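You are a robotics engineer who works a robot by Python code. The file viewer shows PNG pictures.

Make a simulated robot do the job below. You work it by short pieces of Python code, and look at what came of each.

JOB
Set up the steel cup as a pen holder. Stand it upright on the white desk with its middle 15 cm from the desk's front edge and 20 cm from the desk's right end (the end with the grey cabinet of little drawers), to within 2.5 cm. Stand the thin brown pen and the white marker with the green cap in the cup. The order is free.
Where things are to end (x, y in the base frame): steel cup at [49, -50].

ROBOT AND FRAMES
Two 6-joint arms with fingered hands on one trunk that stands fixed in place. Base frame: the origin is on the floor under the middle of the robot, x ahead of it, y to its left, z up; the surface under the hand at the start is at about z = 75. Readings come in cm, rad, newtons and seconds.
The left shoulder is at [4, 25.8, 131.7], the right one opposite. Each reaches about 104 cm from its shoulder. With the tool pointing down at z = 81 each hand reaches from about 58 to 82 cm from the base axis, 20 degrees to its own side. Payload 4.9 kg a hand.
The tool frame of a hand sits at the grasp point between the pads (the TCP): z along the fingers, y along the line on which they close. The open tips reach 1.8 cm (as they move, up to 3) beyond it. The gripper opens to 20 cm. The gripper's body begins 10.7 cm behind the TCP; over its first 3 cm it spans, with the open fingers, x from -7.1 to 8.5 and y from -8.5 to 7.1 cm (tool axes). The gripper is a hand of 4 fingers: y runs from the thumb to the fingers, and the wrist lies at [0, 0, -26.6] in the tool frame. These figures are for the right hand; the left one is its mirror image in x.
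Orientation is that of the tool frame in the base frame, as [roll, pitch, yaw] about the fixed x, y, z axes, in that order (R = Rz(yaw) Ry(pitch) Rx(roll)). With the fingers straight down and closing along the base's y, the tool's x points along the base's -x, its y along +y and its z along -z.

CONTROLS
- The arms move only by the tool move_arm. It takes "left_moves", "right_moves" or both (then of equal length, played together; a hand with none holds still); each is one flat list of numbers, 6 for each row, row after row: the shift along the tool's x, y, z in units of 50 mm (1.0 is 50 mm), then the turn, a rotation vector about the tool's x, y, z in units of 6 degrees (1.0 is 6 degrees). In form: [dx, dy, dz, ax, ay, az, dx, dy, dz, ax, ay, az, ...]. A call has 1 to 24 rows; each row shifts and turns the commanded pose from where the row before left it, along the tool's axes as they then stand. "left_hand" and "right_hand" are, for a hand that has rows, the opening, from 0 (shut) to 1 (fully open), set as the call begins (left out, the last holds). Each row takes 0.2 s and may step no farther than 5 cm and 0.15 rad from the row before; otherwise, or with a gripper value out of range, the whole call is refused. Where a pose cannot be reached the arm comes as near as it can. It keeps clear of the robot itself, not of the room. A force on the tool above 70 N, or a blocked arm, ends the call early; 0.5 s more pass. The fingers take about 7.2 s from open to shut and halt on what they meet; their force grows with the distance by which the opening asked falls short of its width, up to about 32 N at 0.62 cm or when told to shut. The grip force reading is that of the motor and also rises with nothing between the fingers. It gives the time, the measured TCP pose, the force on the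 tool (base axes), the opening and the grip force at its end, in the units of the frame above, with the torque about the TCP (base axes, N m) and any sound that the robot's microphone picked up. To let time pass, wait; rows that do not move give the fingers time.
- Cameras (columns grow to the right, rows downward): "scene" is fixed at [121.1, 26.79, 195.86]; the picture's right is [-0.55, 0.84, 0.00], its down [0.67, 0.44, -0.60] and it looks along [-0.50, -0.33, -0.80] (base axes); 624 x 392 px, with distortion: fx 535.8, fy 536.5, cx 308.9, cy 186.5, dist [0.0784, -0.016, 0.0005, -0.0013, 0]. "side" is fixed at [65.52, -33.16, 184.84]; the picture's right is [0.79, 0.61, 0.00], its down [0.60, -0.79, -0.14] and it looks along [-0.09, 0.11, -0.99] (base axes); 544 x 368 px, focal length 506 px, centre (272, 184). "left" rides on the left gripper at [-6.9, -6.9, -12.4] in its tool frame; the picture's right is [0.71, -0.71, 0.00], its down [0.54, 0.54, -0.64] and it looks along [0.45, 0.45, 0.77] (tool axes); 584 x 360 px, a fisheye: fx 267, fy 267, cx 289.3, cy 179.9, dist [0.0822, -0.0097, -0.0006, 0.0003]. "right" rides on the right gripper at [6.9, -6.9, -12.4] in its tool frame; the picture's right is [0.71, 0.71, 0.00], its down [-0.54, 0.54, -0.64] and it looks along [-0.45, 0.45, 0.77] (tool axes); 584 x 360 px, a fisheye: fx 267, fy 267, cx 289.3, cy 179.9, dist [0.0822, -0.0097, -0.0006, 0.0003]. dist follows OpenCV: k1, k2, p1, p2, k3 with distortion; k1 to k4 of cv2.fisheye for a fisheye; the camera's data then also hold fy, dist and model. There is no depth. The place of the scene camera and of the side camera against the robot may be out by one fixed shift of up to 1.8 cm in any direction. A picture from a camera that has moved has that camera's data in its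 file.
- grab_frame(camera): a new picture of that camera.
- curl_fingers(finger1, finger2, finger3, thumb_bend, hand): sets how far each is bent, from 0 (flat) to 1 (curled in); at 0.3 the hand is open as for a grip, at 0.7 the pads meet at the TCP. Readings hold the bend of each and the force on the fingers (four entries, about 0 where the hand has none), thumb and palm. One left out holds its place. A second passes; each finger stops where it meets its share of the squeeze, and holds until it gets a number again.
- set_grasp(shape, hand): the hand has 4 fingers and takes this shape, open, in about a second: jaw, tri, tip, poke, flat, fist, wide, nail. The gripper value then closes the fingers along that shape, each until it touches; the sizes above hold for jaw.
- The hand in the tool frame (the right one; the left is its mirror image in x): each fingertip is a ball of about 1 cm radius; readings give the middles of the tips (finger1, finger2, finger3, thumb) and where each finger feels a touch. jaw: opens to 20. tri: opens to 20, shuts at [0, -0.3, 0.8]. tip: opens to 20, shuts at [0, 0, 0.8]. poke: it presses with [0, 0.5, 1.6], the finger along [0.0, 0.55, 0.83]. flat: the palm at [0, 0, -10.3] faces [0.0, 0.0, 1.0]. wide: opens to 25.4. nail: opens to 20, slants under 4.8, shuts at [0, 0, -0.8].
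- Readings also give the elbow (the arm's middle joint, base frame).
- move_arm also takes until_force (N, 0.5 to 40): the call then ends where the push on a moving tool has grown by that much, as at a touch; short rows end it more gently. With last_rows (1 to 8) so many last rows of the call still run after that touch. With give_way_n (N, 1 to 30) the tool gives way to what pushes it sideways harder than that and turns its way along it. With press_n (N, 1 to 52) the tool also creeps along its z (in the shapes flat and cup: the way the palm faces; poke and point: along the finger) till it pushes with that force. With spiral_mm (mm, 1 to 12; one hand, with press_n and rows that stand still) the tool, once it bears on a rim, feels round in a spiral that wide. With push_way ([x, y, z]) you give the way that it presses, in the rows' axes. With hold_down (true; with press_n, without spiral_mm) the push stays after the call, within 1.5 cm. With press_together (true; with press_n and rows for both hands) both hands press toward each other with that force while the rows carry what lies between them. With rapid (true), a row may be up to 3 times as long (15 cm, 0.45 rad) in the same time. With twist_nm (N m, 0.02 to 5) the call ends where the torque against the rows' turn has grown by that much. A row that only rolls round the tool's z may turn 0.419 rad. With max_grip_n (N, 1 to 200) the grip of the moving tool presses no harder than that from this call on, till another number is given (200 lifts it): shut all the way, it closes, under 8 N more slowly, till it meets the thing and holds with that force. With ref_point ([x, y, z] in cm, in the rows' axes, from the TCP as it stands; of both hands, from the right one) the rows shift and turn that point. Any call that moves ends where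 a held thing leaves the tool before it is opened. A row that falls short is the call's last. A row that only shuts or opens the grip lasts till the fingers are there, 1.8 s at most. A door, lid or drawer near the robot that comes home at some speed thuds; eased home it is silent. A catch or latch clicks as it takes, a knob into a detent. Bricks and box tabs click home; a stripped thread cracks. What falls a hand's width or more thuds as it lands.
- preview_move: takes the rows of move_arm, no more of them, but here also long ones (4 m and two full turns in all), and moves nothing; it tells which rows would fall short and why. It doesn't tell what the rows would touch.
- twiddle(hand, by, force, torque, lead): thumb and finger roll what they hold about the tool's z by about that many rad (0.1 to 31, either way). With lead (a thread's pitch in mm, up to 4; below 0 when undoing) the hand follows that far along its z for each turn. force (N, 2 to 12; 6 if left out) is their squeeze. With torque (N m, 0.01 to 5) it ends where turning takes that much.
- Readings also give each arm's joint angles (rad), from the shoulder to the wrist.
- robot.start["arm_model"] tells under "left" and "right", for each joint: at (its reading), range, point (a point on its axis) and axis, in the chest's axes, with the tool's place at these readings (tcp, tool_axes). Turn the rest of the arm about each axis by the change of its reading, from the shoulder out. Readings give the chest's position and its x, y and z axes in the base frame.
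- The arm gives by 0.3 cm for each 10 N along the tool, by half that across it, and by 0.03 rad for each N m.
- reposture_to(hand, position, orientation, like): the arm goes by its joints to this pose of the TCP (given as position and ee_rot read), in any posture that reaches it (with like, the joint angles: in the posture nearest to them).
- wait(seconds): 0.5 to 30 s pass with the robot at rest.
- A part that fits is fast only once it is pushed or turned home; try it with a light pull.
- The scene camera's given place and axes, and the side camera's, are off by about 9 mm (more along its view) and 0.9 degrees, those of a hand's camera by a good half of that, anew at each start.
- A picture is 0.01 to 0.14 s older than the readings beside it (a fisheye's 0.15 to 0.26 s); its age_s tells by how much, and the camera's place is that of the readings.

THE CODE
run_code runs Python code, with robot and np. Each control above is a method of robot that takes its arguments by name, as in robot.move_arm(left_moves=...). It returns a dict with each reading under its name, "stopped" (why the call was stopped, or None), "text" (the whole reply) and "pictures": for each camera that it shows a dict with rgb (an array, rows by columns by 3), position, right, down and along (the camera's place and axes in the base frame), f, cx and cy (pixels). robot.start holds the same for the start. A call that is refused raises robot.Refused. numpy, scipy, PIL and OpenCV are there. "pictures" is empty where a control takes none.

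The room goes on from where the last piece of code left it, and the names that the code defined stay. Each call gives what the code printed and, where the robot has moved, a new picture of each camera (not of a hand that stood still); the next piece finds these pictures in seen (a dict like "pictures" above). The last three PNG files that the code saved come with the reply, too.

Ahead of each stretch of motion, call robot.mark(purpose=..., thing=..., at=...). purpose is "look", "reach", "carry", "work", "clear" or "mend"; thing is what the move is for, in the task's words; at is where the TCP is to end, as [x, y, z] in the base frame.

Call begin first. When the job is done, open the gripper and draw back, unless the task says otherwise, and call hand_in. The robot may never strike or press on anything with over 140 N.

Request:
begin()

```text
The code runs in /workdir/runs/start0.
time: 0.0
left_position: [73.66, 25.78, 89.36]
left_ee_rot: [3.14, -0.001, 3.142]
left_contact_force: [0.2, -0.2, 0.2]
left_wrist_torque: [0.01, -0.03, 0.0]
left_width: 19.96
left_grasp_force: 0.0
left_shape: jaw
left_bend: [0.3, 0.3, 0.3, 0.3]
left_finger forces: [0.0, 0.1, 0.0, 0.0, 0.0, 0.1]
left_fingertips: [[-10.97, -0.04, 0.8], [0.05, 11.02, 0.8], [11.04, 0.01, 0.79], [0.03, -10.99, 0.81]]
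left_joint angles: [0.85, 0.0, 0.0, 0.963, 0.831, -2.285, 2.402]
left_elbow: [34.38, 25.74, 109.46]
right_position: [46.1, -52.44, 116.43]
right_ee_rot: [-3.14, 0.001, 2.756]
right_contact_force: [-0.8, -0.1, 0.2]
right_wrist_torque: [0.02, 0.02, 0.03]
right_width: 19.99
right_grasp_force: 0.0
right_shape: jaw
right_bend: [0.3, 0.3, 0.3, 0.3]
right_finger forces: [0.0, 0.0, 0.0, 0.0, 0.0, 0.0]
right_fingertips: [[10.88, 0.04, 0.87], [-0.04, 10.91, 0.86], [-10.88, 0.03, 0.81], [0.01, -11.01, 0.78]]
right_joint angles: [0.012, 1.96, 0.0, 1.868, -1.744, 1.773, 1.681]
right_elbow: [7.02, -60.15, 145.83]
chest position: [-0.04, -0.06, 131.76]
chest axes: [[1.0, 0.0, 0.0], [0.0, 1.0, 0.0], [0.0, 0.0, 1.0]]
at 0 s; pictures: scene, right, left, side
```

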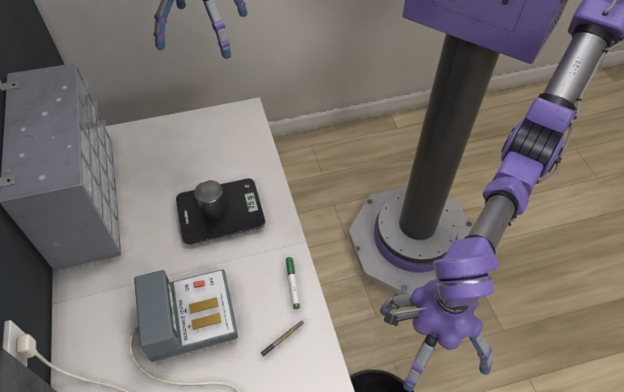

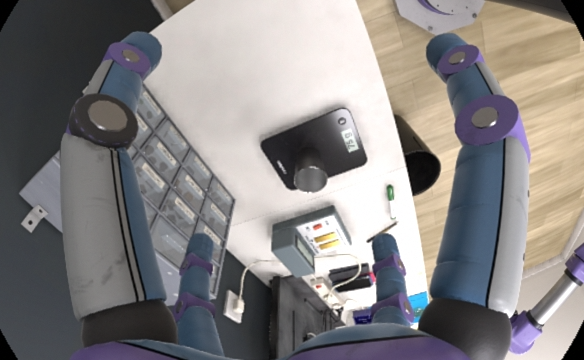

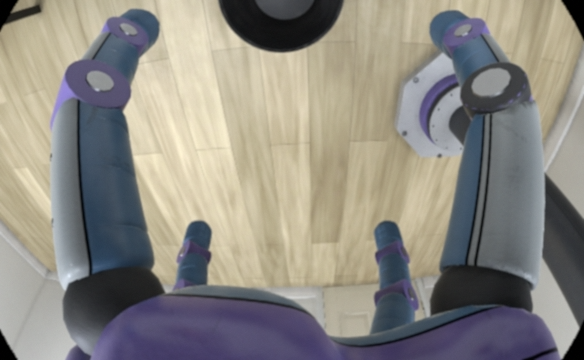

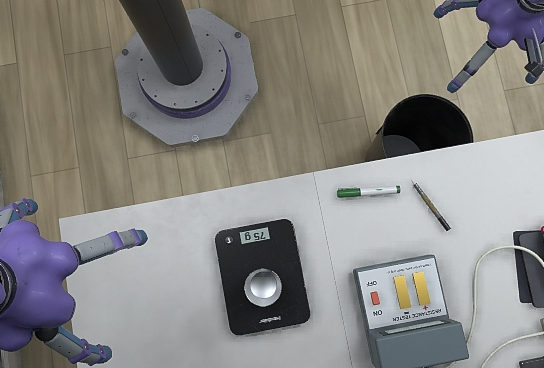

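```python
import cv2, pickle
from PIL import Image
print(robot.start.keys())
P=robot.start['pictures']
for k,v in P.items():
    print(k,{a:(b if a!='rgb' else b.shape) for a,b in v.items()})
print(robot.start['arm_model'])
def up(img,name,box=None,s=3):
    if box is not None:
        img=img[box[1]:box[3],box[0]:box[2]]
    Image.fromarray(cv2.resize(img,None,fx=s,fy=s,interpolation=cv2.INTER_CUBIC)).save(name)
up(P['scene']['rgb'],'scene.png');up(P['side']['rgb'],'side.png');up(P['right']['rgb'],'right.png')
```

```text
dict_keys(['stopped', 'text', 'time', 'left_position', 'left_ee_rot', 'left_contact_force', 'left_wrist_torque', 'left_width', 'left_grasp_force', 'left_shape', 'left_bend', 'left_finger forces', 'left_fingertips', 'left_joint angles', 'left_elbow', 'right_position', 'right_ee_rot', 'right_contact_force', 'right_wrist_torque', 'right_width', 'right_grasp_force', 'right_shape', 'right_bend', 'right_finger forces', 'right_fingertips', 'right_joint angles', 'right_elbow', 'chest position', 'chest axes', 'pictures', 'arm_model'])
scene {'position': array([121.1 ,  26.79, 195.86]), 'right': array([-0.5499,  0.8352,  0.    ]), 'down': array([ 0.6671,  0.4393, -0.6017]), 'along': array([-0.5025, -0.3309, -0.7988]), 'f': 535.8, 'cx': 308.9, 'cy': 186.5, 'fy': 536.5, 'dist': array([ 0.0784, -0.016 ,  0.0005, -0.0013,  0.    ]), 'model': 'radial', 'age_s': 0.037, 'rgb': (392, 624, 3)}
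right {'position': array([ 37.11, -56.38, 128.83]), 'right': array([-3.881e-01,  9.216e-01, -6.000e-04]), 'down': array([0.7061, 0.2979, 0.6423]), 'along': array([ 0.5922,  0.2489, -0.7664]), 'f': 267.0, 'cx': 289.3, 'cy': 179.9, 'fy': 267.0, 'dist': array([ 0.0822, -0.0097, -0.0006,  0.0003]), 'model': 'fisheye', 'age_s': 0.183, 'rgb': (360, 584, 3)}
left {'position': array([ 80.59,  19.08, 101.67]), 'right': array([-0.7069, -0.7073, -0.0016]), 'down': array([-0.5425,  0.5407,  0.6428]), 'along': array([-0.4538,  0.4553, -0.766 ]), 'f': 267.0, 'cx': 289.3, 'cy': 179.9, 'fy': 267.0, 'dist': array([ 0.0822, -0.0097, -0.0006,  0.0003]), 'model': 'fisheye', 'age_s': 0.192, 'rgb': (360, 584, 3)}
side {'position': array([ 65.52, -33.16, 184.84]), 'right': array([0.7934, 0.6088, 0.    ]), 'down': array([ 0.6024, -0.7851, -0.1441]), 'along': array([-0.0877,  0.1143, -0.9896]), 'f': 505.5, 'cx': 272.0, 'cy': 184.0, 'age_s': 0.041, 'rgb': (368, 544, 3)}
{'left': {'at': [0.85067, 0.00017, 0.0, 0.96325, 0.8306, -2.28411, 2.40157], 'range': [[-1.15192, 2.96706], [-0.40143, 2.56563], [0.0, 0.0], [0.03491, 2.51327], [-2.86234, 2.86234], [-2.86234, 2.86234], [-3.00197, 3.00197]], 'point': [[4.0, 18.16, 0.0], [4.0, 25.81, 0.0], [12.42, 25.81, -7.38], [34.21, 25.82, -22.15], [47.36, 25.82, -22.26], [73.61, 25.82, -15.75], [73.62, 25.82, -21.25]], 'axis': [[0.0, -1.0, 0.0], [0.6595, 0.0, 0.7517], [0.0, 0.0, 0.0], [0.0001, -1.0, -0.0001], [-0.9706, -0.0001, -0.2406], [-0.6392, -0.5842, 0.5001], [-0.0002, 0.0001, 1.0]], 'slides': [False, False, False, False, False, False, False], 'tcp': [73.62, 25.82, -42.32], 'tool_axes': [[-1.0, -0.0006, -0.0002], [-0.0006, 1.0, -0.0002], [0.0002, -0.0001, -1.0]]}, 'right': {'at': [0.01169, 1.95948, 0.0, 1.8668, -1.74411, 1.77325, 1.68128], 'range': [[-1.15192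, 2.96706], [-0.40143, 2.56563], [0.0, 0.0], [0.03491, 2.51327], [-2.86234, 2.86234], [-2.86234, 2.86234], [-3.00197, 3.00197]], 'point': [[4.0, -18.17, 0.0], [4.0, -25.81, 0.0], [3.95, -36.17, 4.24], [7.11, -60.34, 14.18], [20.25, -59.81, 14.11], [46.16, -52.5, 11.42], [46.16, -52.5, 5.92]], 'axis': [[0.0, -1.0, 0.0], [-0.9999, 0.0, -0.0116], [0.0, 0.0, 0.0], [-0.0108, 0.379, 0.9253], [0.9577, 0.2699, -0.0994], [0.2354, 0.8334, -0.4999], [0.0, 0.0003, -1.0]], 'slides': [False, False, False, False, False, False, False], 'tcp': [46.15, -52.5, -15.15], 'tool_axes': [[-0.9265, 0.3764, 0.0001], [0.3764, 0.9265, 0.0002], [0.0, 0.0003, -1.0]]}}
at 0 s; pictures: scene.png, side.png, right.png
```

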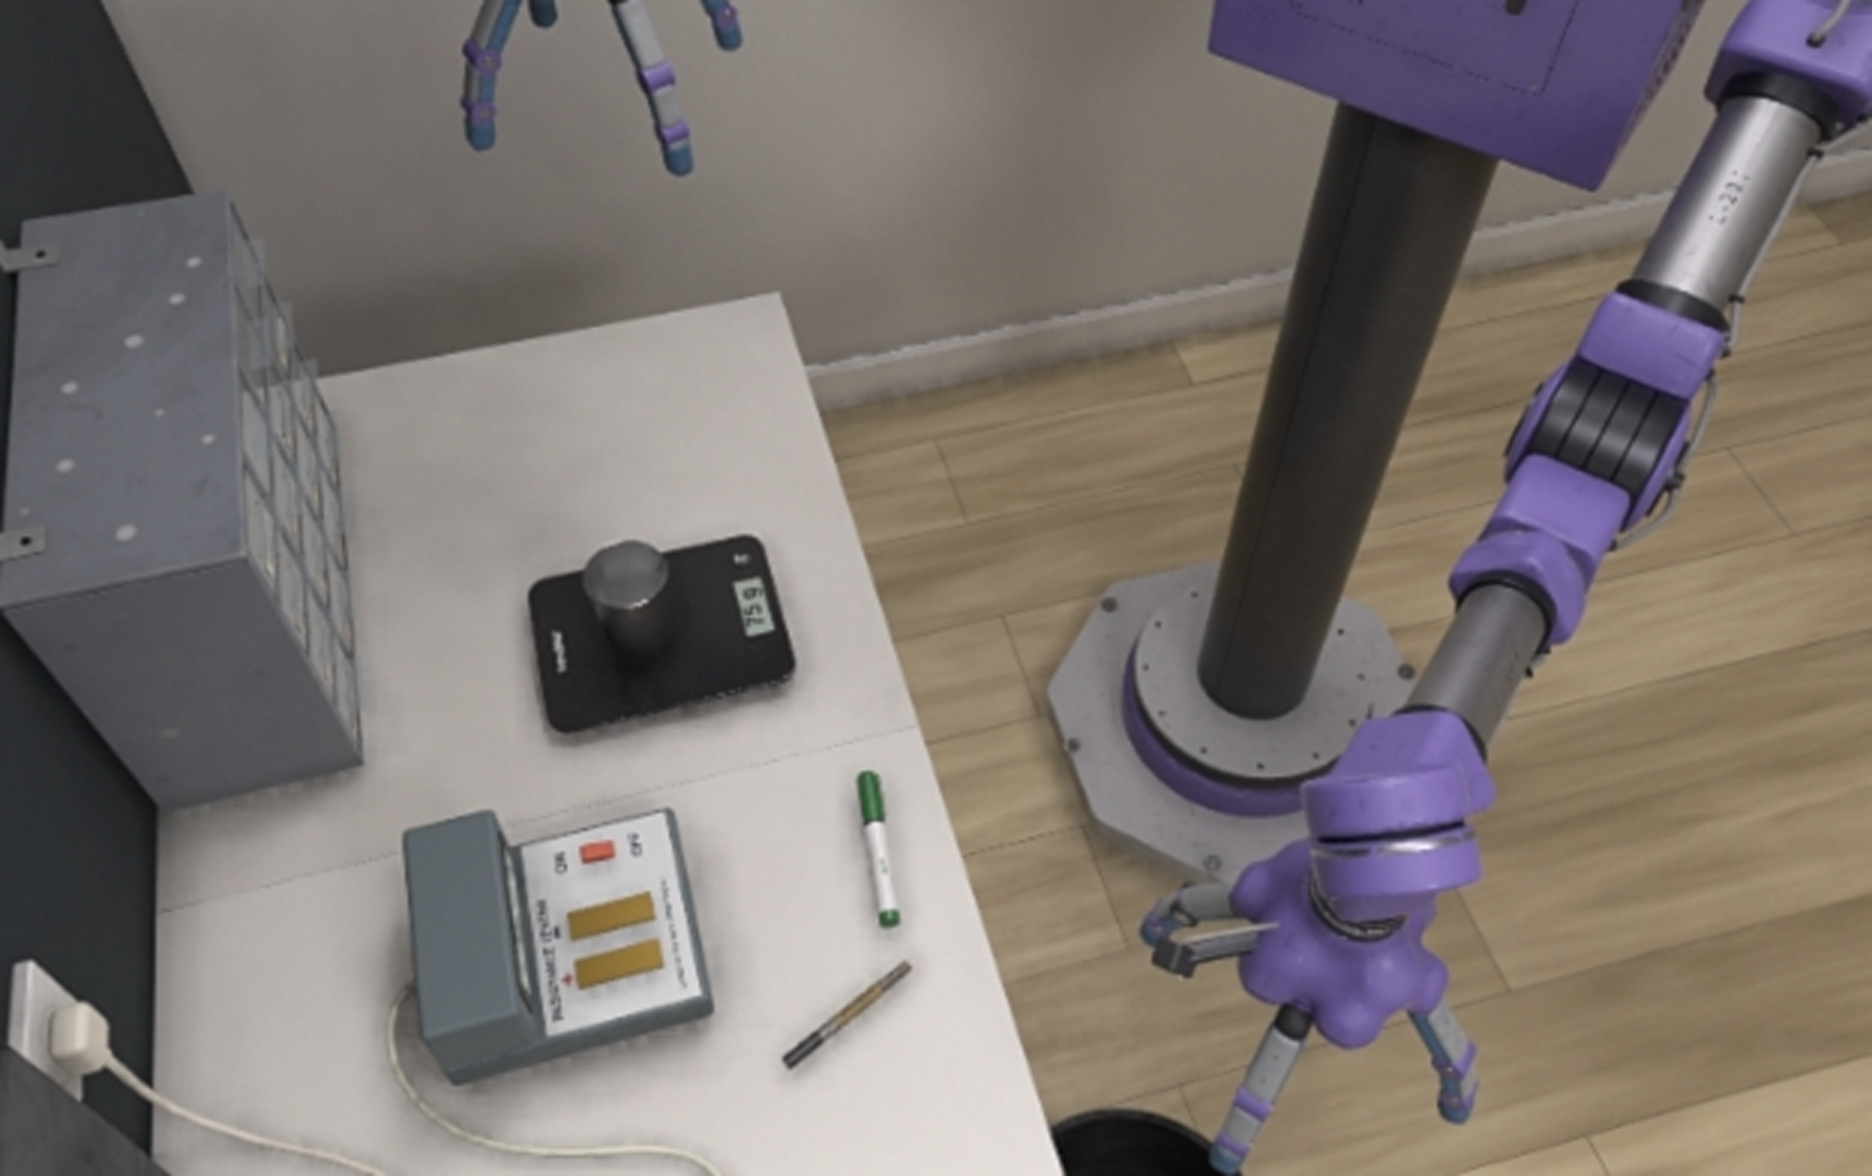

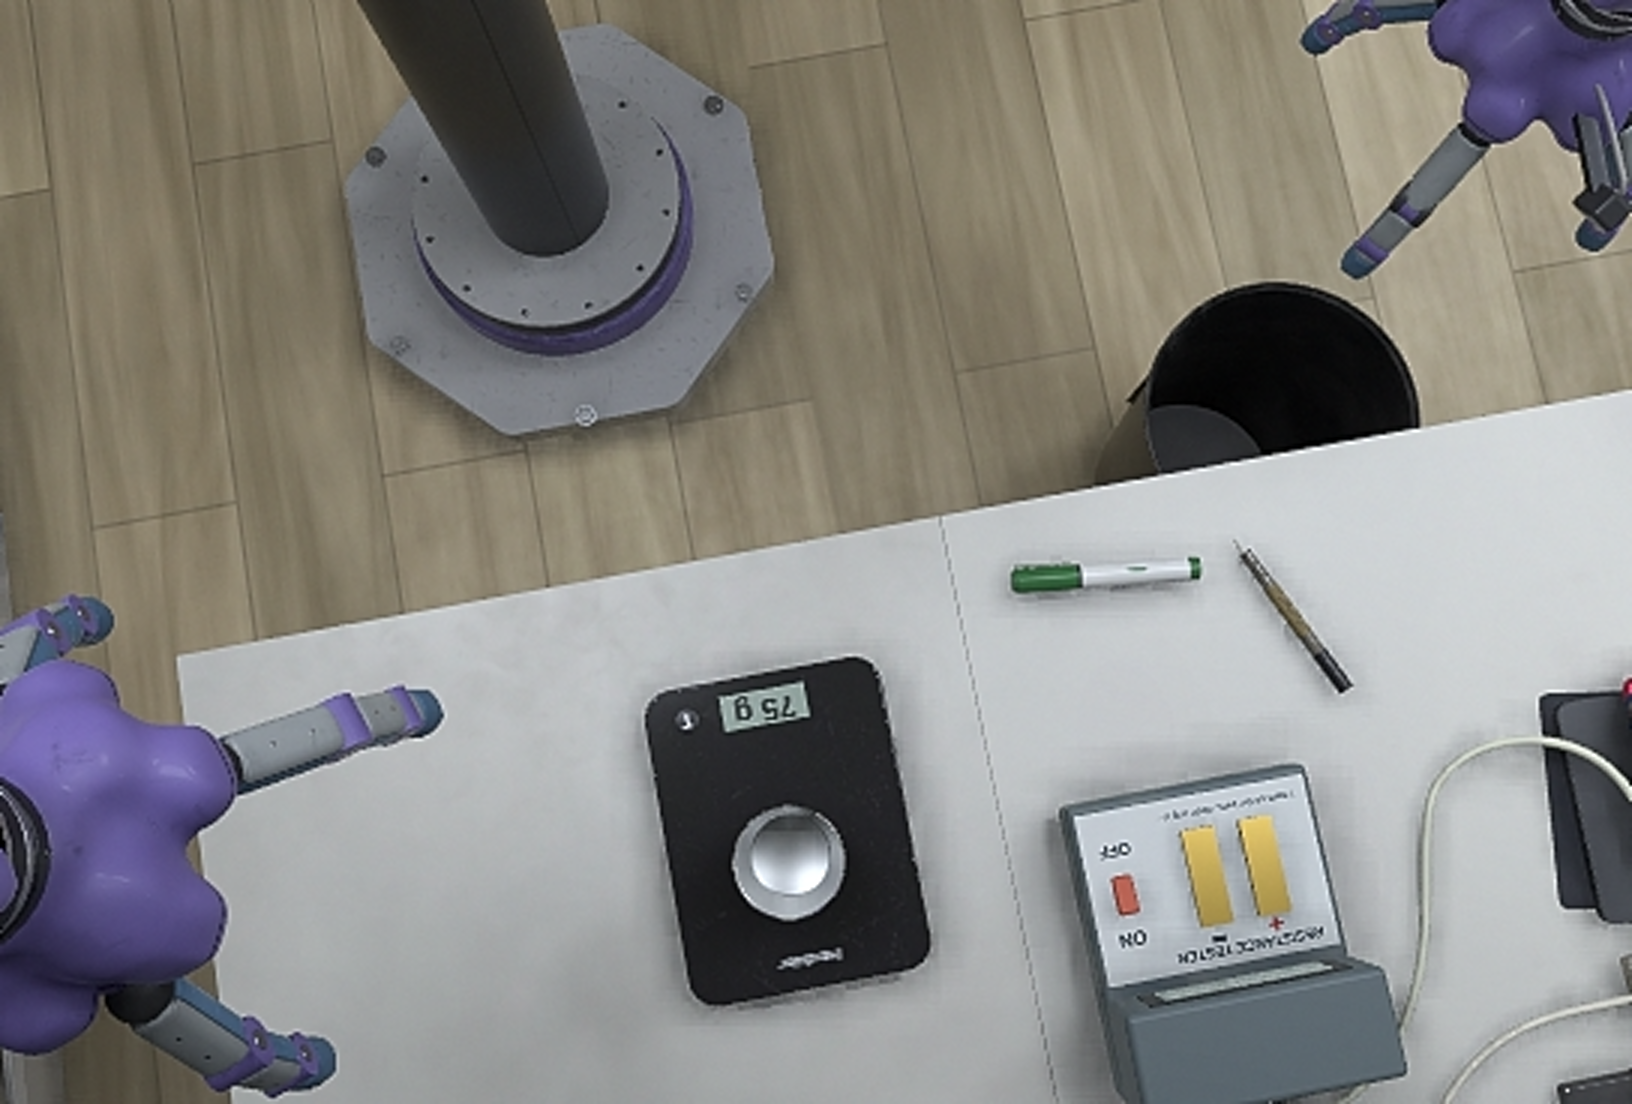

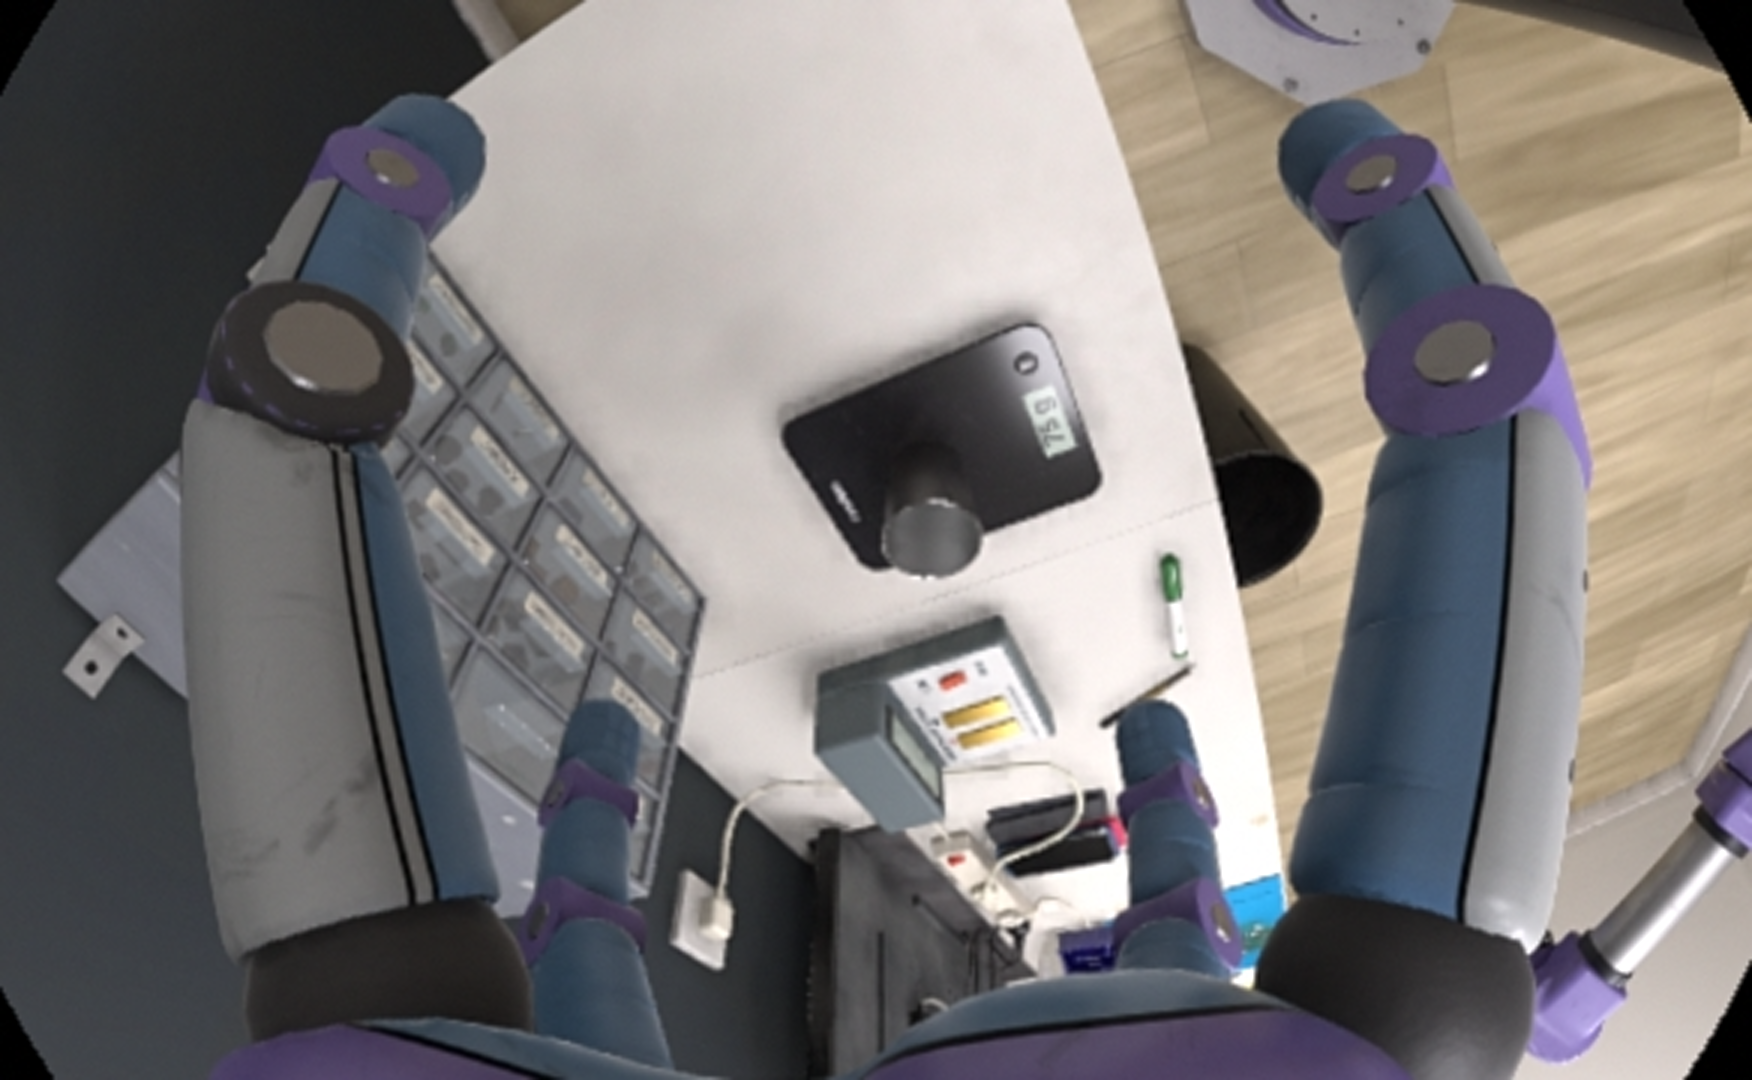

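```python
def grab(cam,n=6):
    ims=[];d=None
    for i in range(n):
        r=robot.grab_frame(camera=cam)
        d=dict(r['pictures'][cam]); ims.append(d['rgb'].astype(np.float32))
    d['rgb']=np.clip(np.mean(ims,0)+0.5,0,255).astype(np.uint8)
    d['std']=float(np.std(ims,0).mean())
    return d
S0={c:grab(c) for c in ['scene','side','right','left']}
print([S0[c]['std'] for c in S0])
def crop(img,box,s):
    return cv2.resize(img[box[1]:box[3],box[0]:box[2]],None,fx=s,fy=s,interpolation=cv2.INTER_CUBIC)
def gam(im,g=0.6): return (255*(im/255.)**g).astype(np.uint8)
def grid(img,box,s,step=10,g=1.0):
    c=np.ascontiguousarray(gam(crop(img,box,s),g))
    for x in range((box[0]//step+1)*step,box[2],step):
        X=int((x-box[0]+0.5)*s); cv2.line(c,(X,0),(X,8),(255,0,0),1); cv2.putText(c,str(x),(X-12,20),0,0.4,(255,0,0),1)
    for y in range((box[1]//step+1)*step,box[3],step):
        Y=int((y-box[1]+0.5)*s); cv2.line(c,(0,Y),(8,Y),(255,0,0),1); cv2.putText(c,str(y),(10,Y+4),0,0.4,(255,0,0),1)
    return c
a=grid(S0['scene']['rgb'],(180,170,240,230),10,g=0.55)
b=grid(S0['side']['rgb'],(233,257,293,317),10,g=0.8)
c=grid(S0['right']['rgb'],(280,140,340,200),10,g=0.55)
Image.fromarray(np.hstack([a,b,c])).save('cup.png')
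Image.fromarray(grid(S0['side']['rgb'],(325,165,465,245),10)).save('pens.png')
Image.fromarray(grid(S0['scene']['rgb'],(245,245,335,365),10)).save('pens2.png')
```

```text
[0.6727963089942932, 0.6815091967582703, 5.257223129272461, 1.8430685997009277]
at 0 s; pictures: cup.png, pens.png, pens2.png
```

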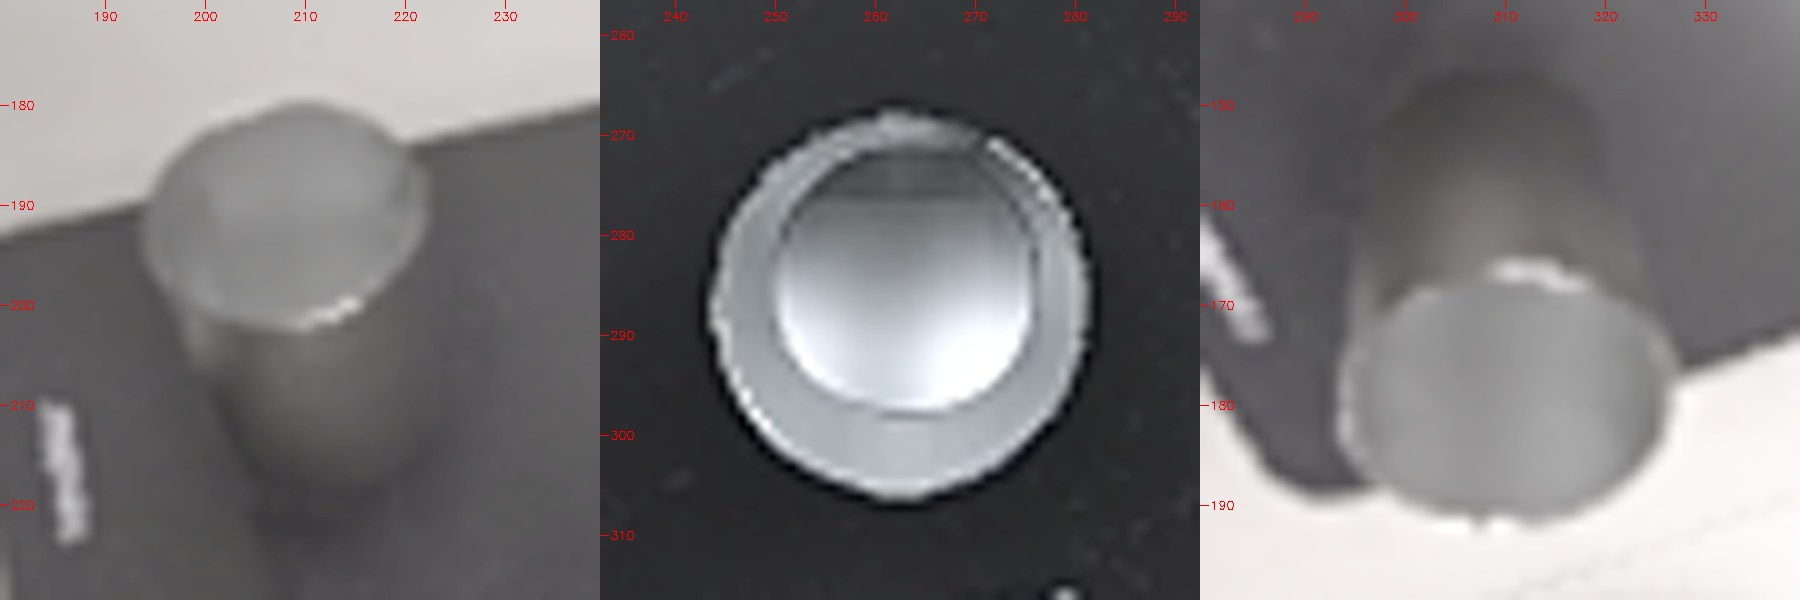

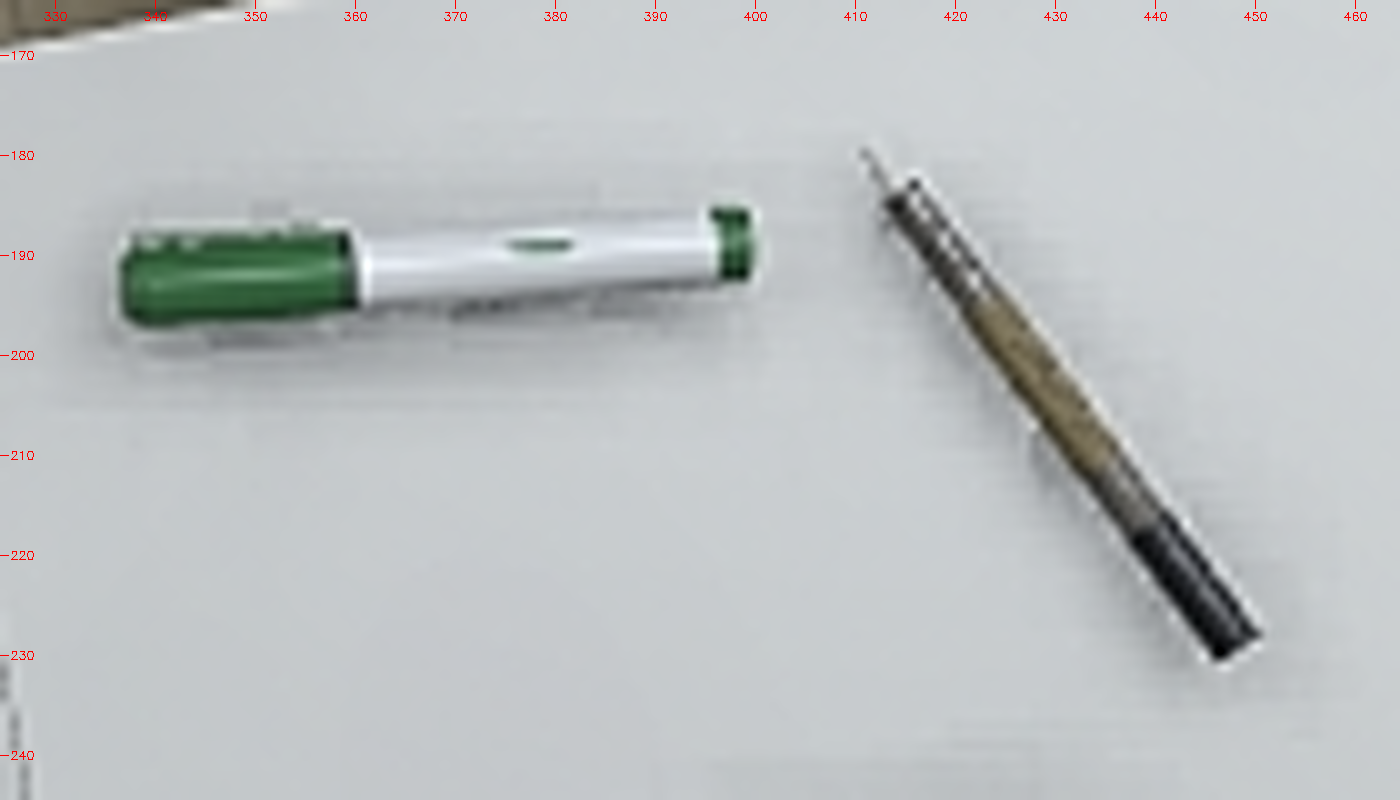

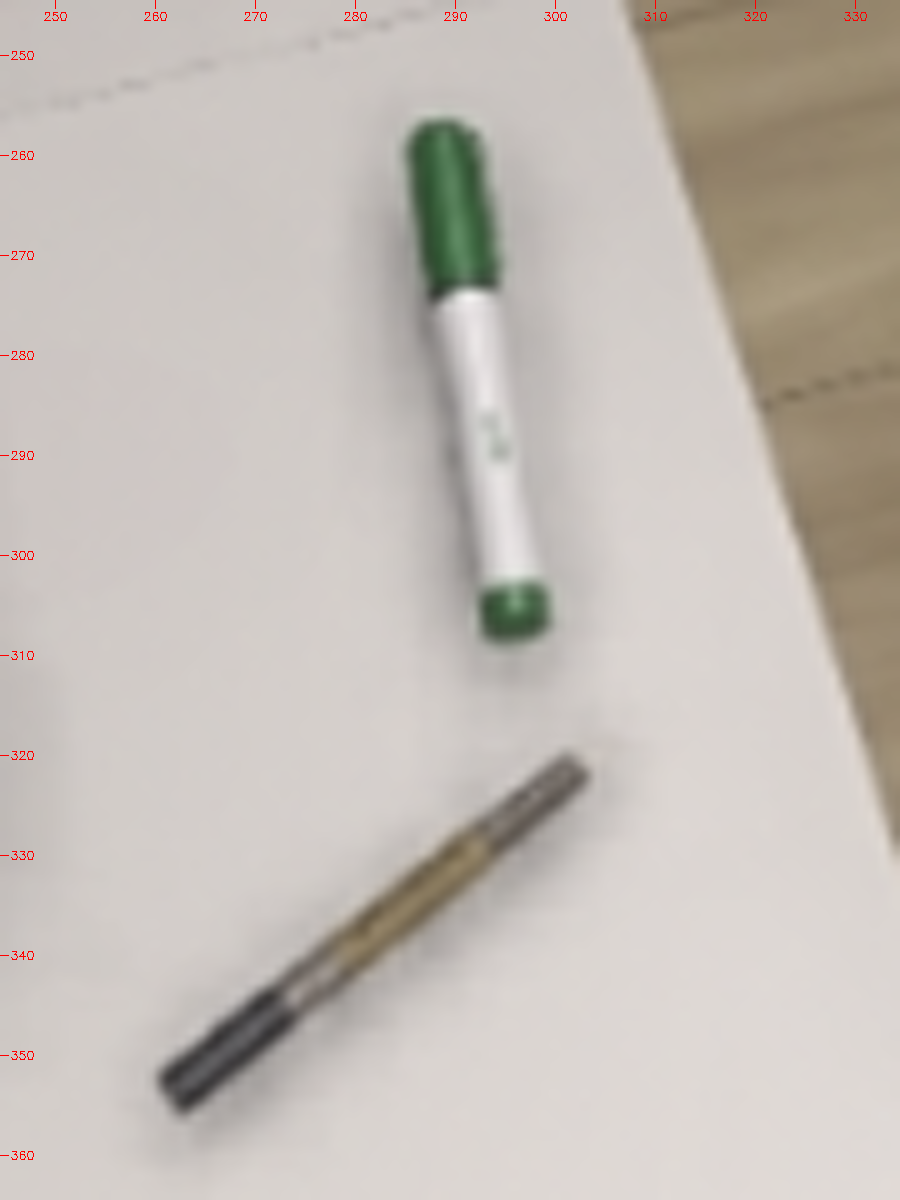

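```python
from scipy.spatial.transform import Rotation as Rot
from scipy.optimize import least_squares
np.set_printoptions(precision=2,suppress=True,linewidth=160)
def Kof(c): return np.array([[c['f'],0,c['cx']],[0,c.get('fy',c['f']),c['cy']],[0,0,1.]])
def Rof(c): return np.array([c['right'],c['down'],c['along']],float).T
def ray(c,uv):
    p=np.array(uv,float).reshape(1,1,2);K=Kof(c);m=c.get('model')
    if m=='fisheye': n=cv2.fisheye.undistortPoints(p,K,np.array(c['dist'],float))[0,0]
    elif m: n=cv2.undistortPoints(p,K,np.array(c['dist'],float))[0,0]
    else: n=np.array([(uv[0]-c['cx'])/c['f'],(uv[1]-c['cy'])/c['f']])
    d=Rof(c)@np.array([n[0],n[1],1]);return np.array(c['position'],float),d/np.linalg.norm(d)
def proj(c,X):
    X=np.array(X,float);one=X.ndim==1
    Y=((X.reshape(-1,3)-c['position'])@Rof(c)).reshape(-1,1,3);K=Kof(c);m=c.get('model')
    if m=='fisheye': p=cv2.fisheye.projectPoints(Y,np.zeros(3),np.zeros(3),K,np.array(c['dist'],float))[0]
    else: p=cv2.projectPoints(Y,np.zeros(3),np.zeros(3),K,np.array(c.get('dist',np.zeros(5)),float))[0]
    p=p.reshape(-1,2);return p[0] if one else p
def onz(c,uv,z):
    o,d=ray(c,uv);return o+d*(z-o[2])/d[2]
def tri(obs):
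    A=np.zeros((3,3));b=np.zeros(3);rs=[ray(c,uv) for c,uv in obs]
    for o,d in rs:
        M=np.eye(3)-np.outer(d,d);A+=M;b+=M@o
    X=np.linalg.solve(A,b)
    return X,np.array([np.linalg.norm(np.cross(X-o,d)) for o,d in rs])
sc,sd,rc,lc=S0['scene'],S0['side'],S0['right'],S0['left']
print('cup rim',tri([(sc,(208,191)),(sd,(262.5,287)),(rc,(310.2,178.8))]))
print('corner',tri([(sc,(259.3,97)),(sd,(58.7,218.3))]))
print('marker cap',tri([(sc,(288.7,258)),(sd,(336.5,192.7)),(rc,(389.5,185))]))
print('marker end',tri([(sc,(296,306.5)),(sd,(399.7,189)),(rc,(393,219))]))
print('pen a',tri([(sc,(302.5,321)),(sd,(414.5,183.5)),(rc,(396,223))]))
print('pen b',tri([(sc,(261.5,354)),(sd,(448.3,229.3)),(rc,(367,241))]))
def pose(r,h): return np.array(r[h+'_position'],float),Rot.from_euler('xyz',r[h+'_ee_rot']).as_matrix()
for h in ['left','right']:
    p,R=pose(robot.start,h)
    T=np.array(robot.start[h+'_fingertips'])@R.T+p
    print(h,T)
    for n in ['scene','side',h]:
        print(n,proj(S0[n],T)*3+1)
print(onz(sd,(58.7,218.3),75),onz(sd,(543,130),75),onz(sd,(77,367),75))
```

```text
cup rim (array([ 67.6 , -38.81,  86.79]), array([0.1 , 0.21, 0.1 ]))
corner (array([ 24.87, -54.66,  77.06]), array([0.62, 0.62]))
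marker cap (array([ 68.16, -14.12,  77.29]), array([0.12, 0.31, 0.28]))
marker end (array([78.27, -5.24, 78.04]), array([0.22, 0.14, 0.28]))
pen a (array([80.15, -2.17, 77.21]), array([0.26, 0.21, 0.32]))
pen b (array([91.45, -5.66, 76.94]), array([0.28, 0.23, 0.2 ]))
left [[84.63 25.75 88.55]
 [73.6  36.8  88.58]
 [62.62 25.79 88.58]
 [73.63 14.79 88.53]]
scene [[1226.67 1182.21]
 [1457.48 1134.54]
 [1367.48  913.65]
 [1156.52  954.72]]
side [[1588.09  237.75]
 [1541.72   17.89]
 [1315.11   46.43]
 [1356.93  266.88]]
left [[ 415.52  119.02]
 [ 595.63  719.46]
 [1156.28  719.37]
 [1343.45  124.61]]
right [[ 36.03 -48.31 115.55]
 [ 50.24 -42.35 115.55]
 [ 56.19 -56.51 115.63]
 [ 41.95 -62.64 115.67]]
scene [[731.2   50.23]
 [679.83 173.28]
 [484.37 146.57]
 [547.15  25.18]]
side [[ 104.48  642.97]
 [ 426.82  729.05]
 [ 325.15 1069.2 ]
 [ -10.63  980.13]]
right [[1330.44  136.34]
 [1149.18  716.64]
 [ 599.1   718.76]
 [ 414.13  129.84]]
[ 23.58 -54.69  75.  ] [96.33 25.98 75.  ] [ 47.   -75.84  75.  ]
at 0 s; pictures: none, as the robot has not moved
```

```python
def sheet(items,name,r=12,s=10,cols=6,g=0.8):
    tiles=[]
    for lab,c,uv in items:
        im=c['rgb'];M=np.array([[s,0,(r-uv[0])*s],[0,s,(r-uv[1])*s]],float)
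        t=gam(cv2.warpAffine(im,M,(2*r*s,2*r*s),flags=cv2.INTER_CUBIC),g).copy()
        cv2.drawMarker(t,(r*s,r*s),(255,0,0),cv2.MARKER_CROSS,14,1)
        cv2.putText(t,'%s %.1f,%.1f'%(lab,uv[0],uv[1]),(2,12),0,0.42,(255,255,0),1);tiles.append(t)
    while len(tiles)%cols: tiles.append(np.zeros_like(tiles[0]))
    Image.fromarray(np.vstack([np.hstack(tiles[i:i+cols]) for i in range(0,len(tiles),cols)])).save(name)
f3=lambda x,y:((x-1)/3,(y-1)/3)
tips={('scene','left',1):f3(1456,1104),('scene','left',3):f3(1157,930),('scene','left',0):f3(1228,1160),
('scene','right',0):f3(727,33),('scene','right',1):f3(679,158),('scene','right',2):f3(481,133),('scene','right',3):f3(543,12),
('side','left',0):f3(1595,233),('side','left',2):f3(1320,38),('side','left',3):f3(1357,262),
('side','right',0):f3(88,620),('side','right',1):f3(418,712),('side','right',2):f3(311,1060)}
sheet([(k[0][:2]+k[1][0]+str(k[2]),S0[k[0]],v) for k,v in tips.items()],'a.png',cols=7)
feat={'btn':{'scene':f3(741,558),'side':f3(686,720),'right':f3(1025,362)},
'lcd':{'scene':f3(755,606),'side':f3(764,706),'right':f3(1048,423)},
'sw':{'scene':f3(597,851),'side':f3(1126,895),'right':f3(952,682)},
'g1':{'scene':f3(612,915),'side':f3(1207,876),'right':f3(975,712)},
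'g2':{'scene':f3(620,963),'side':f3(1266,865),'right':f3(990,735)},
'seam':{'scene':f3(918,727),'side':f3(940,517),'right':f3(1219,499)},
'logo':{'scene':f3(558,651),'side':f3(812,959),'right':f3(845,503)},
'corner':{'scene':f3(779,292),'side':f3(177,656)},
'bolt':{'scene':f3(1074,745),'side':f3(586,414),'right':f3(1291,86)},
'bolt2':{'scene':f3(1213,862),'side':f3(743,292),'right':f3(1423,46)},
'bolt3':{'scene':f3(1109,605),'side':f3(399,346)},
'rim':{'scene':(208,191),'side':(262.5,287),'right':(310.2,178.8)},
}
sheet([(k+' '+c[:2],S0[c],v) for k in feat for c,v in feat[k].items()],'b.png',cols=7)
```

```text
at 0 s; pictures: a.png, b.png
```

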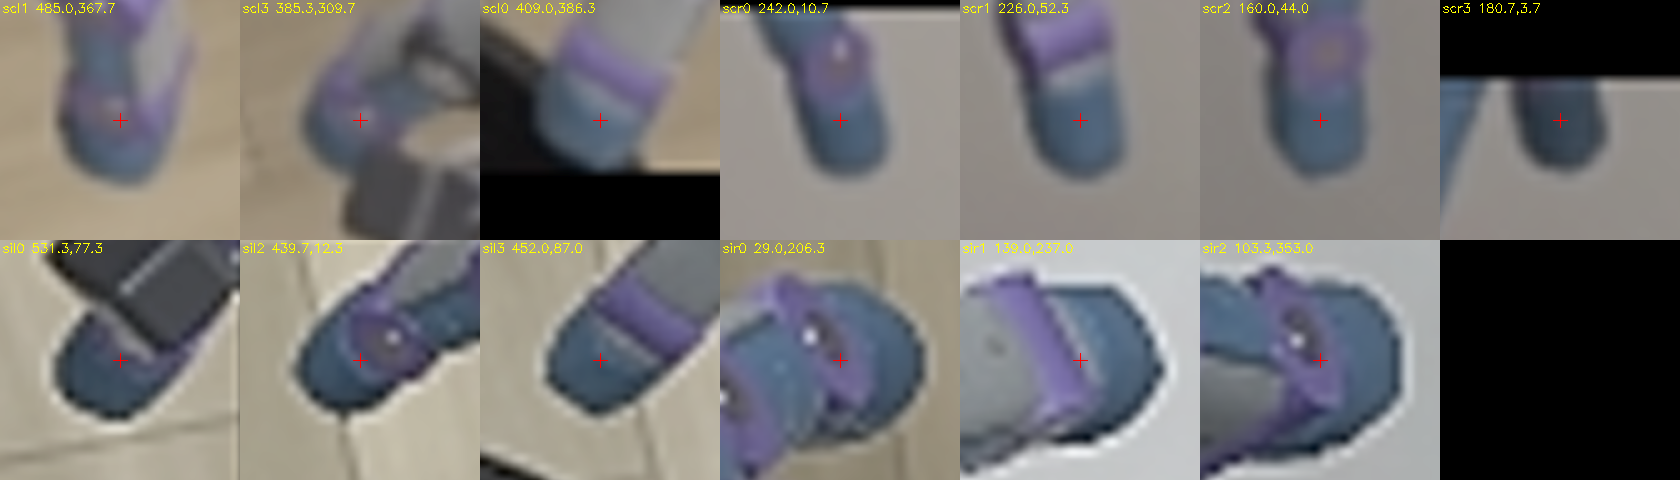

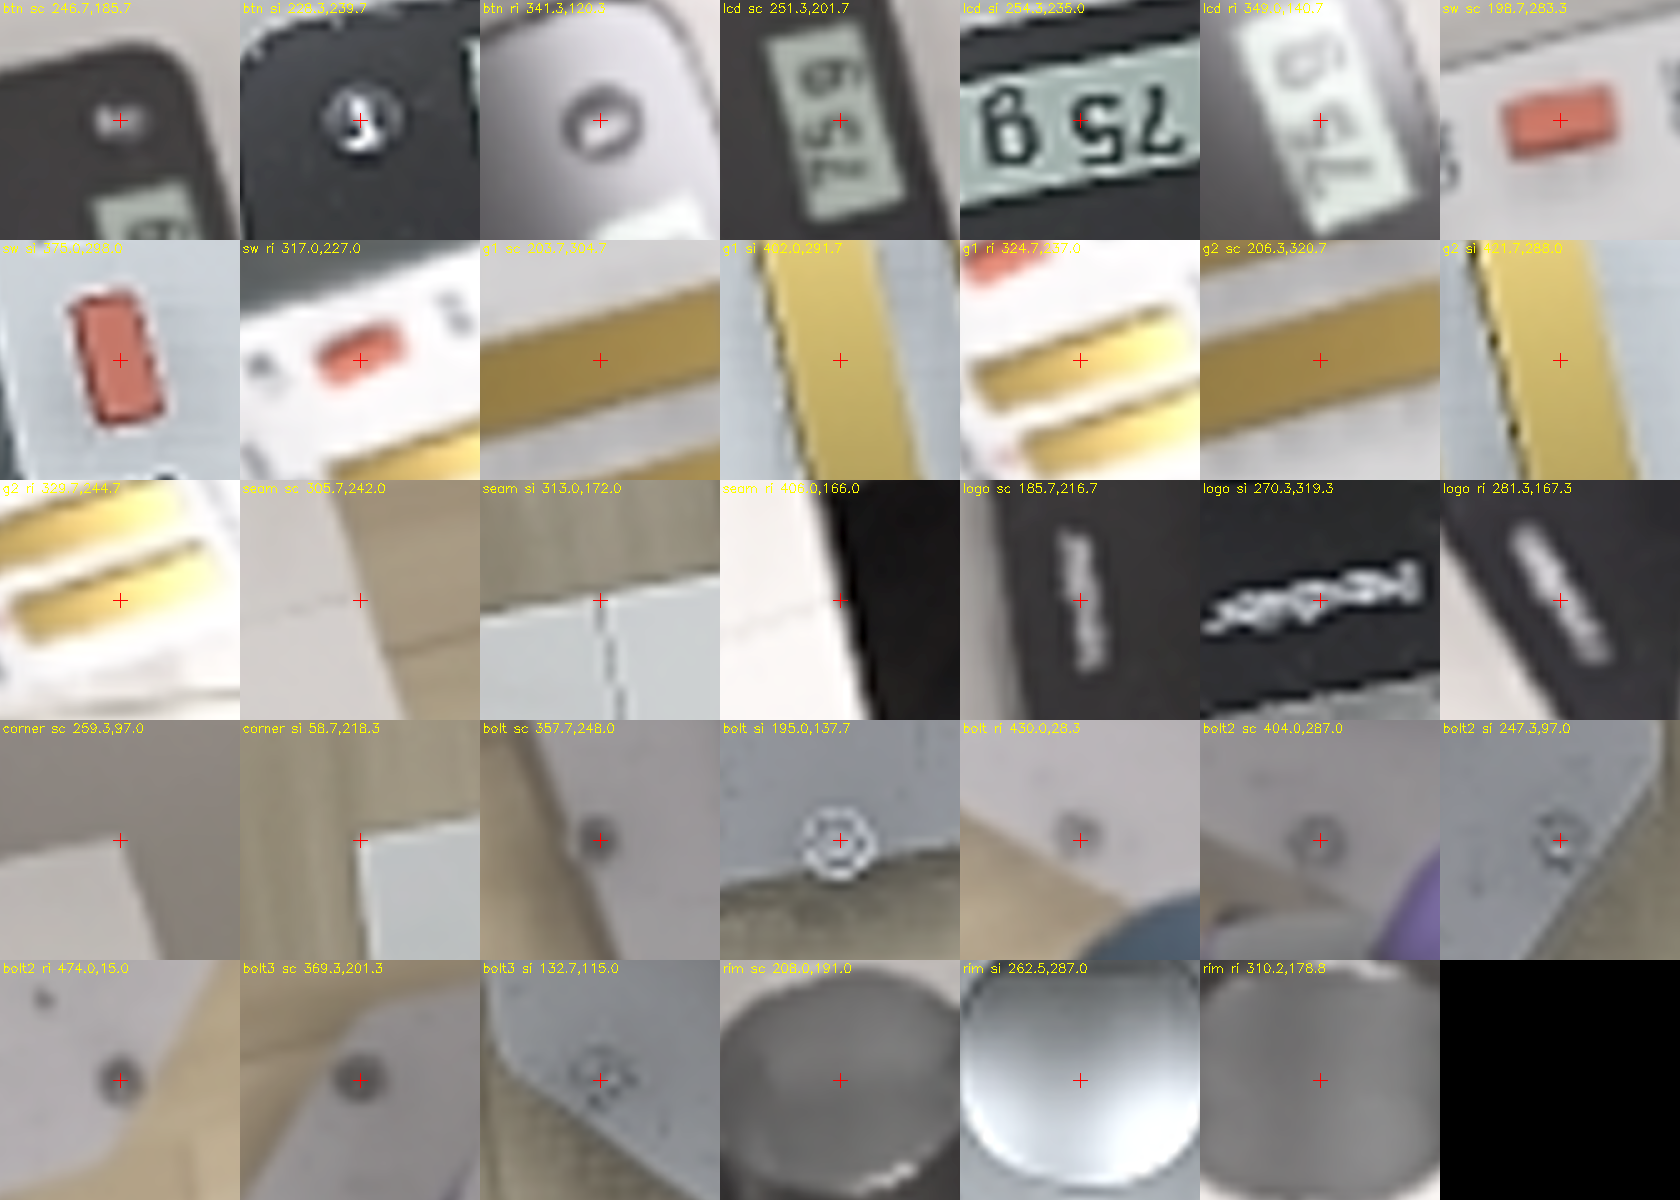

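```python
tips={('scene','left',1):(484.7,369),('scene','left',3):(384.3,310.2),('scene','left',0):(407.8,386.6),
('scene','right',0):(242.3,12),('scene','right',1):(226,53.6),('scene','right',2):(159.8,45),('scene','right',3):(180.8,4.5),
('side','left',0):(530.3,77.8),('side','left',2):(438.7,12.6),('side','left',3):(452,87),
('side','right',0):(29.8,206.6),('side','right',1):(139.5,237.5),('side','right',2):(104.1,353),
('right','right',0):f3(1338,160),('right','right',1):f3(1155,737),('right','right',2):f3(603,736),('right','right',3):f3(425,152)}
feat['lcd']['scene']=(250.8,202);feat['lcd']['right']=(349.3,141);feat['seam']['scene']=(305.5,241.2);feat['corner']['side']=(58.7,218.7);feat['logo']['side']=(269.8,319.3)
known=[]  # (camname, camdict, uv, X, sigma)
for (cn,h,i),uv in tips.items():
    p,R=pose(robot.start,h);X=R@np.array(robot.start[h+'_fingertips'][i])+p
    known.append((cn,S0[cn],uv,X,1.0 if cn!='right' else 3.0))
obs=[(k,cn,S0[cn],uv,0.5) for k in feat for cn,uv in feat[k].items()]
names=['scene','side','right','left']
CAL={n:np.zeros(6) for n in names}
def cor(c,n,cal=None):
    v=(CAL if cal is None else cal)[n];R=Rof(c);R2=R@Rot.from_rotvec(v[3:]).as_matrix()
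    d=dict(c);d['position']=np.array(c['position'])+R@v[:3];d['right'],d['down'],d['along']=R2.T;return d
def bundle(verbose=True,zc={}):
    ks=sorted({o[0] for o in obs})
    X0=[tri([(cor(o[2],o[1]),o[3]) for o in obs if o[0]==k])[0] for k in ks]
    def res(x):
        cal={n:x[6*i:6*i+6] for i,n in enumerate(names)};sh=x[24:27];Xs=dict(zip(ks,x[27:].reshape(-1,3)));r=[]
        for cn,c,uv,X,s in known: r+=list((proj(cor(c,cn,cal),X)-uv)/s)
        for k,cn,c,uv,s in obs: r+=list((proj(cor(c,cn,cal),Xs[k])-uv)/s)
        for n in ['scene','side']: r+=list((Rof(S0[n])@cal[n][:3]-sh)/0.7)+list(cal[n][3:]/0.011)
        for n in ['right','left']: r+=list(cal[n][:3]/0.35)+list(cal[n][3:]/0.006)
        r+=list(sh/1.0)
        for k,(z,s) in zc.items(): r.append((Xs[k][2]-z)/s)
        return np.array(r)
    o=least_squares(res,np.concatenate([CAL[n] for n in names]+[np.zeros(3)]+X0),loss='soft_l1',f_scale=2)
    for i,n in enumerate(names): CAL[n]=o.x[6*i:6*i+6]
    Xs=dict(zip(ks,o.x[27:].reshape(-1,3)))
    if verbose:
        for n in names: print(n,Rof(S0[n])@CAL[n][:3],np.degrees(CAL[n][3:]))
        print(o.fun);
        for k in ks: print(k,Xs[k])
    return Xs
Xs=bundle()
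sc,sd,rc=[cor(S0[n],n) for n in names[:3]]
print('marker cap',tri([(sc,(288.7,258)),(sd,(336.5,192.7)),(rc,(389.5,185))]))
print('marker end',tri([(sc,(296,306.5)),(sd,(399.7,189)),(rc,(393,219))]))
print('pen a',tri([(sc,(302.5,321)),(sd,(414.5,183.5)),(rc,(396,223))]))
print('pen b',tri([(sc,(261.5,354)),(sd,(448.3,229.3)),(rc,(367,241))]))
```

```text
scene [ 2.26 -0.38 -0.21] [0.18 0.75 0.17]
side [ 0.81 -1.05 -0.99] [ 0.58  0.12 -0.44]
right [-0.5   0.14 -0.42] [-0.13 -0.4  -0.97]
left [-0. -0.  0.] [ 0. -0.  0.]
[  0.02   0.35   0.84   1.12   1.27  -1.08   0.22   1.31   0.08   0.1    1.14  -0.13   0.42   0.47  -0.32   0.32   0.18   1.07   0.59   0.21   0.37   0.27
  -0.75  -0.81  -1.03  -1.61  -0.58   0.95  -1.61   0.45  -1.34  -0.38  -2.39   0.12  -0.5    0.43  -0.37   1.72   3.68  -0.15  -0.57  -0.21   0.46   1.54
   3.1   -0.67  -0.3   -0.35   0.47  -0.13   0.08  -0.5   -0.6    0.07  -0.06  -0.64  -0.17   0.02  -0.4   -0.05   0.12  -1.05  -1.02  -0.01   0.24   1.05
  -1.48   0.81   0.98   0.87  -0.26  -1.02   1.13   0.74   0.96  -1.05  -0.29   0.09  -0.03  -0.2   -0.64  -1.5   55.47  -9.5  -30.09  -1.26   1.53  -0.03
  -3.31  -0.51 -75.34  24.89   0.38  -0.17   0.06   0.33  -0.18   0.15  -0.17   0.05   0.23   0.06   1.54   0.27   0.38   0.29   1.19   0.27  -0.53  -0.69
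  -0.74   0.92   0.19  -0.7    0.92  -1.67   0.17  -0.37  -1.17  -2.81   0.     0.    -0.     0.    -0.     0.     1.18  -0.57  -0.47]
bolt [ 29.56 -11.49  28.6 ]
bolt2 [22.33  7.55  6.13]
bolt3 [ -5.16 -23.23   7.45]
btn [ 56.5  -36.01  77.11]
corner [ 24.9  -54.65  75.82]
g1 [ 90.87 -22.34  79.44]
g2 [ 93.55 -19.27  79.57]
lcd [ 60.26 -31.82  77.1 ]
logo [ 73.41 -43.28  77.31]
rim [ 67.94 -38.74  85.57]
seam [ 61.55 -13.16  74.97]
sw [ 87.32 -26.73  79.65]
marker cap (array([ 68.37, -13.84,  75.64]), array([0.11, 0.22, 0.17]))
marker end (array([78.58, -4.84, 76.4 ]), array([0.06, 0.09, 0.07]))
pen a (array([80.47, -1.73, 75.54]), array([0.1 , 0.18, 0.13]))
pen b (array([91.91, -5.25, 75.46]), array([0.09, 0.15, 0.13]))
at 0 s; pictures: none, as the robot has not moved
```

```python
for n,l in {'scene':[(1074,745),(1213,862),(1109,605),(1406,672)],'side':[(586,414),(743,292),(399,346),(375,156),(713,104)],'right':[(1291,86),(1423,46)]}.items():
    for q in l: print(n,q,onz(cor(S0[n],n),f3(*q),2))
```

```text
scene (1074, 745) [ 14.88 -17.24   2.  ]
scene (1213, 862) [20.31  6.89  2.  ]
scene (1109, 605) [ -8.77 -24.72   2.  ]
scene (1406, 672) [-21.68  16.53   2.  ]
side (586, 414) [ 16.32 -15.31   2.  ]
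side (743, 292) [21.86  8.82  2.  ]
side (399, 346) [ -7.41 -22.86   2.  ]
side (375, 156) [-25.89  -5.78   2.  ]
side (713, 104) [ 3.42 25.98  2.  ]
right (1291, 86) [23.96  7.15  2.  ]
right (1423, 46) [ 5.62 23.38  2.  ]
at 0 s; pictures: none, as the robot has not moved
```

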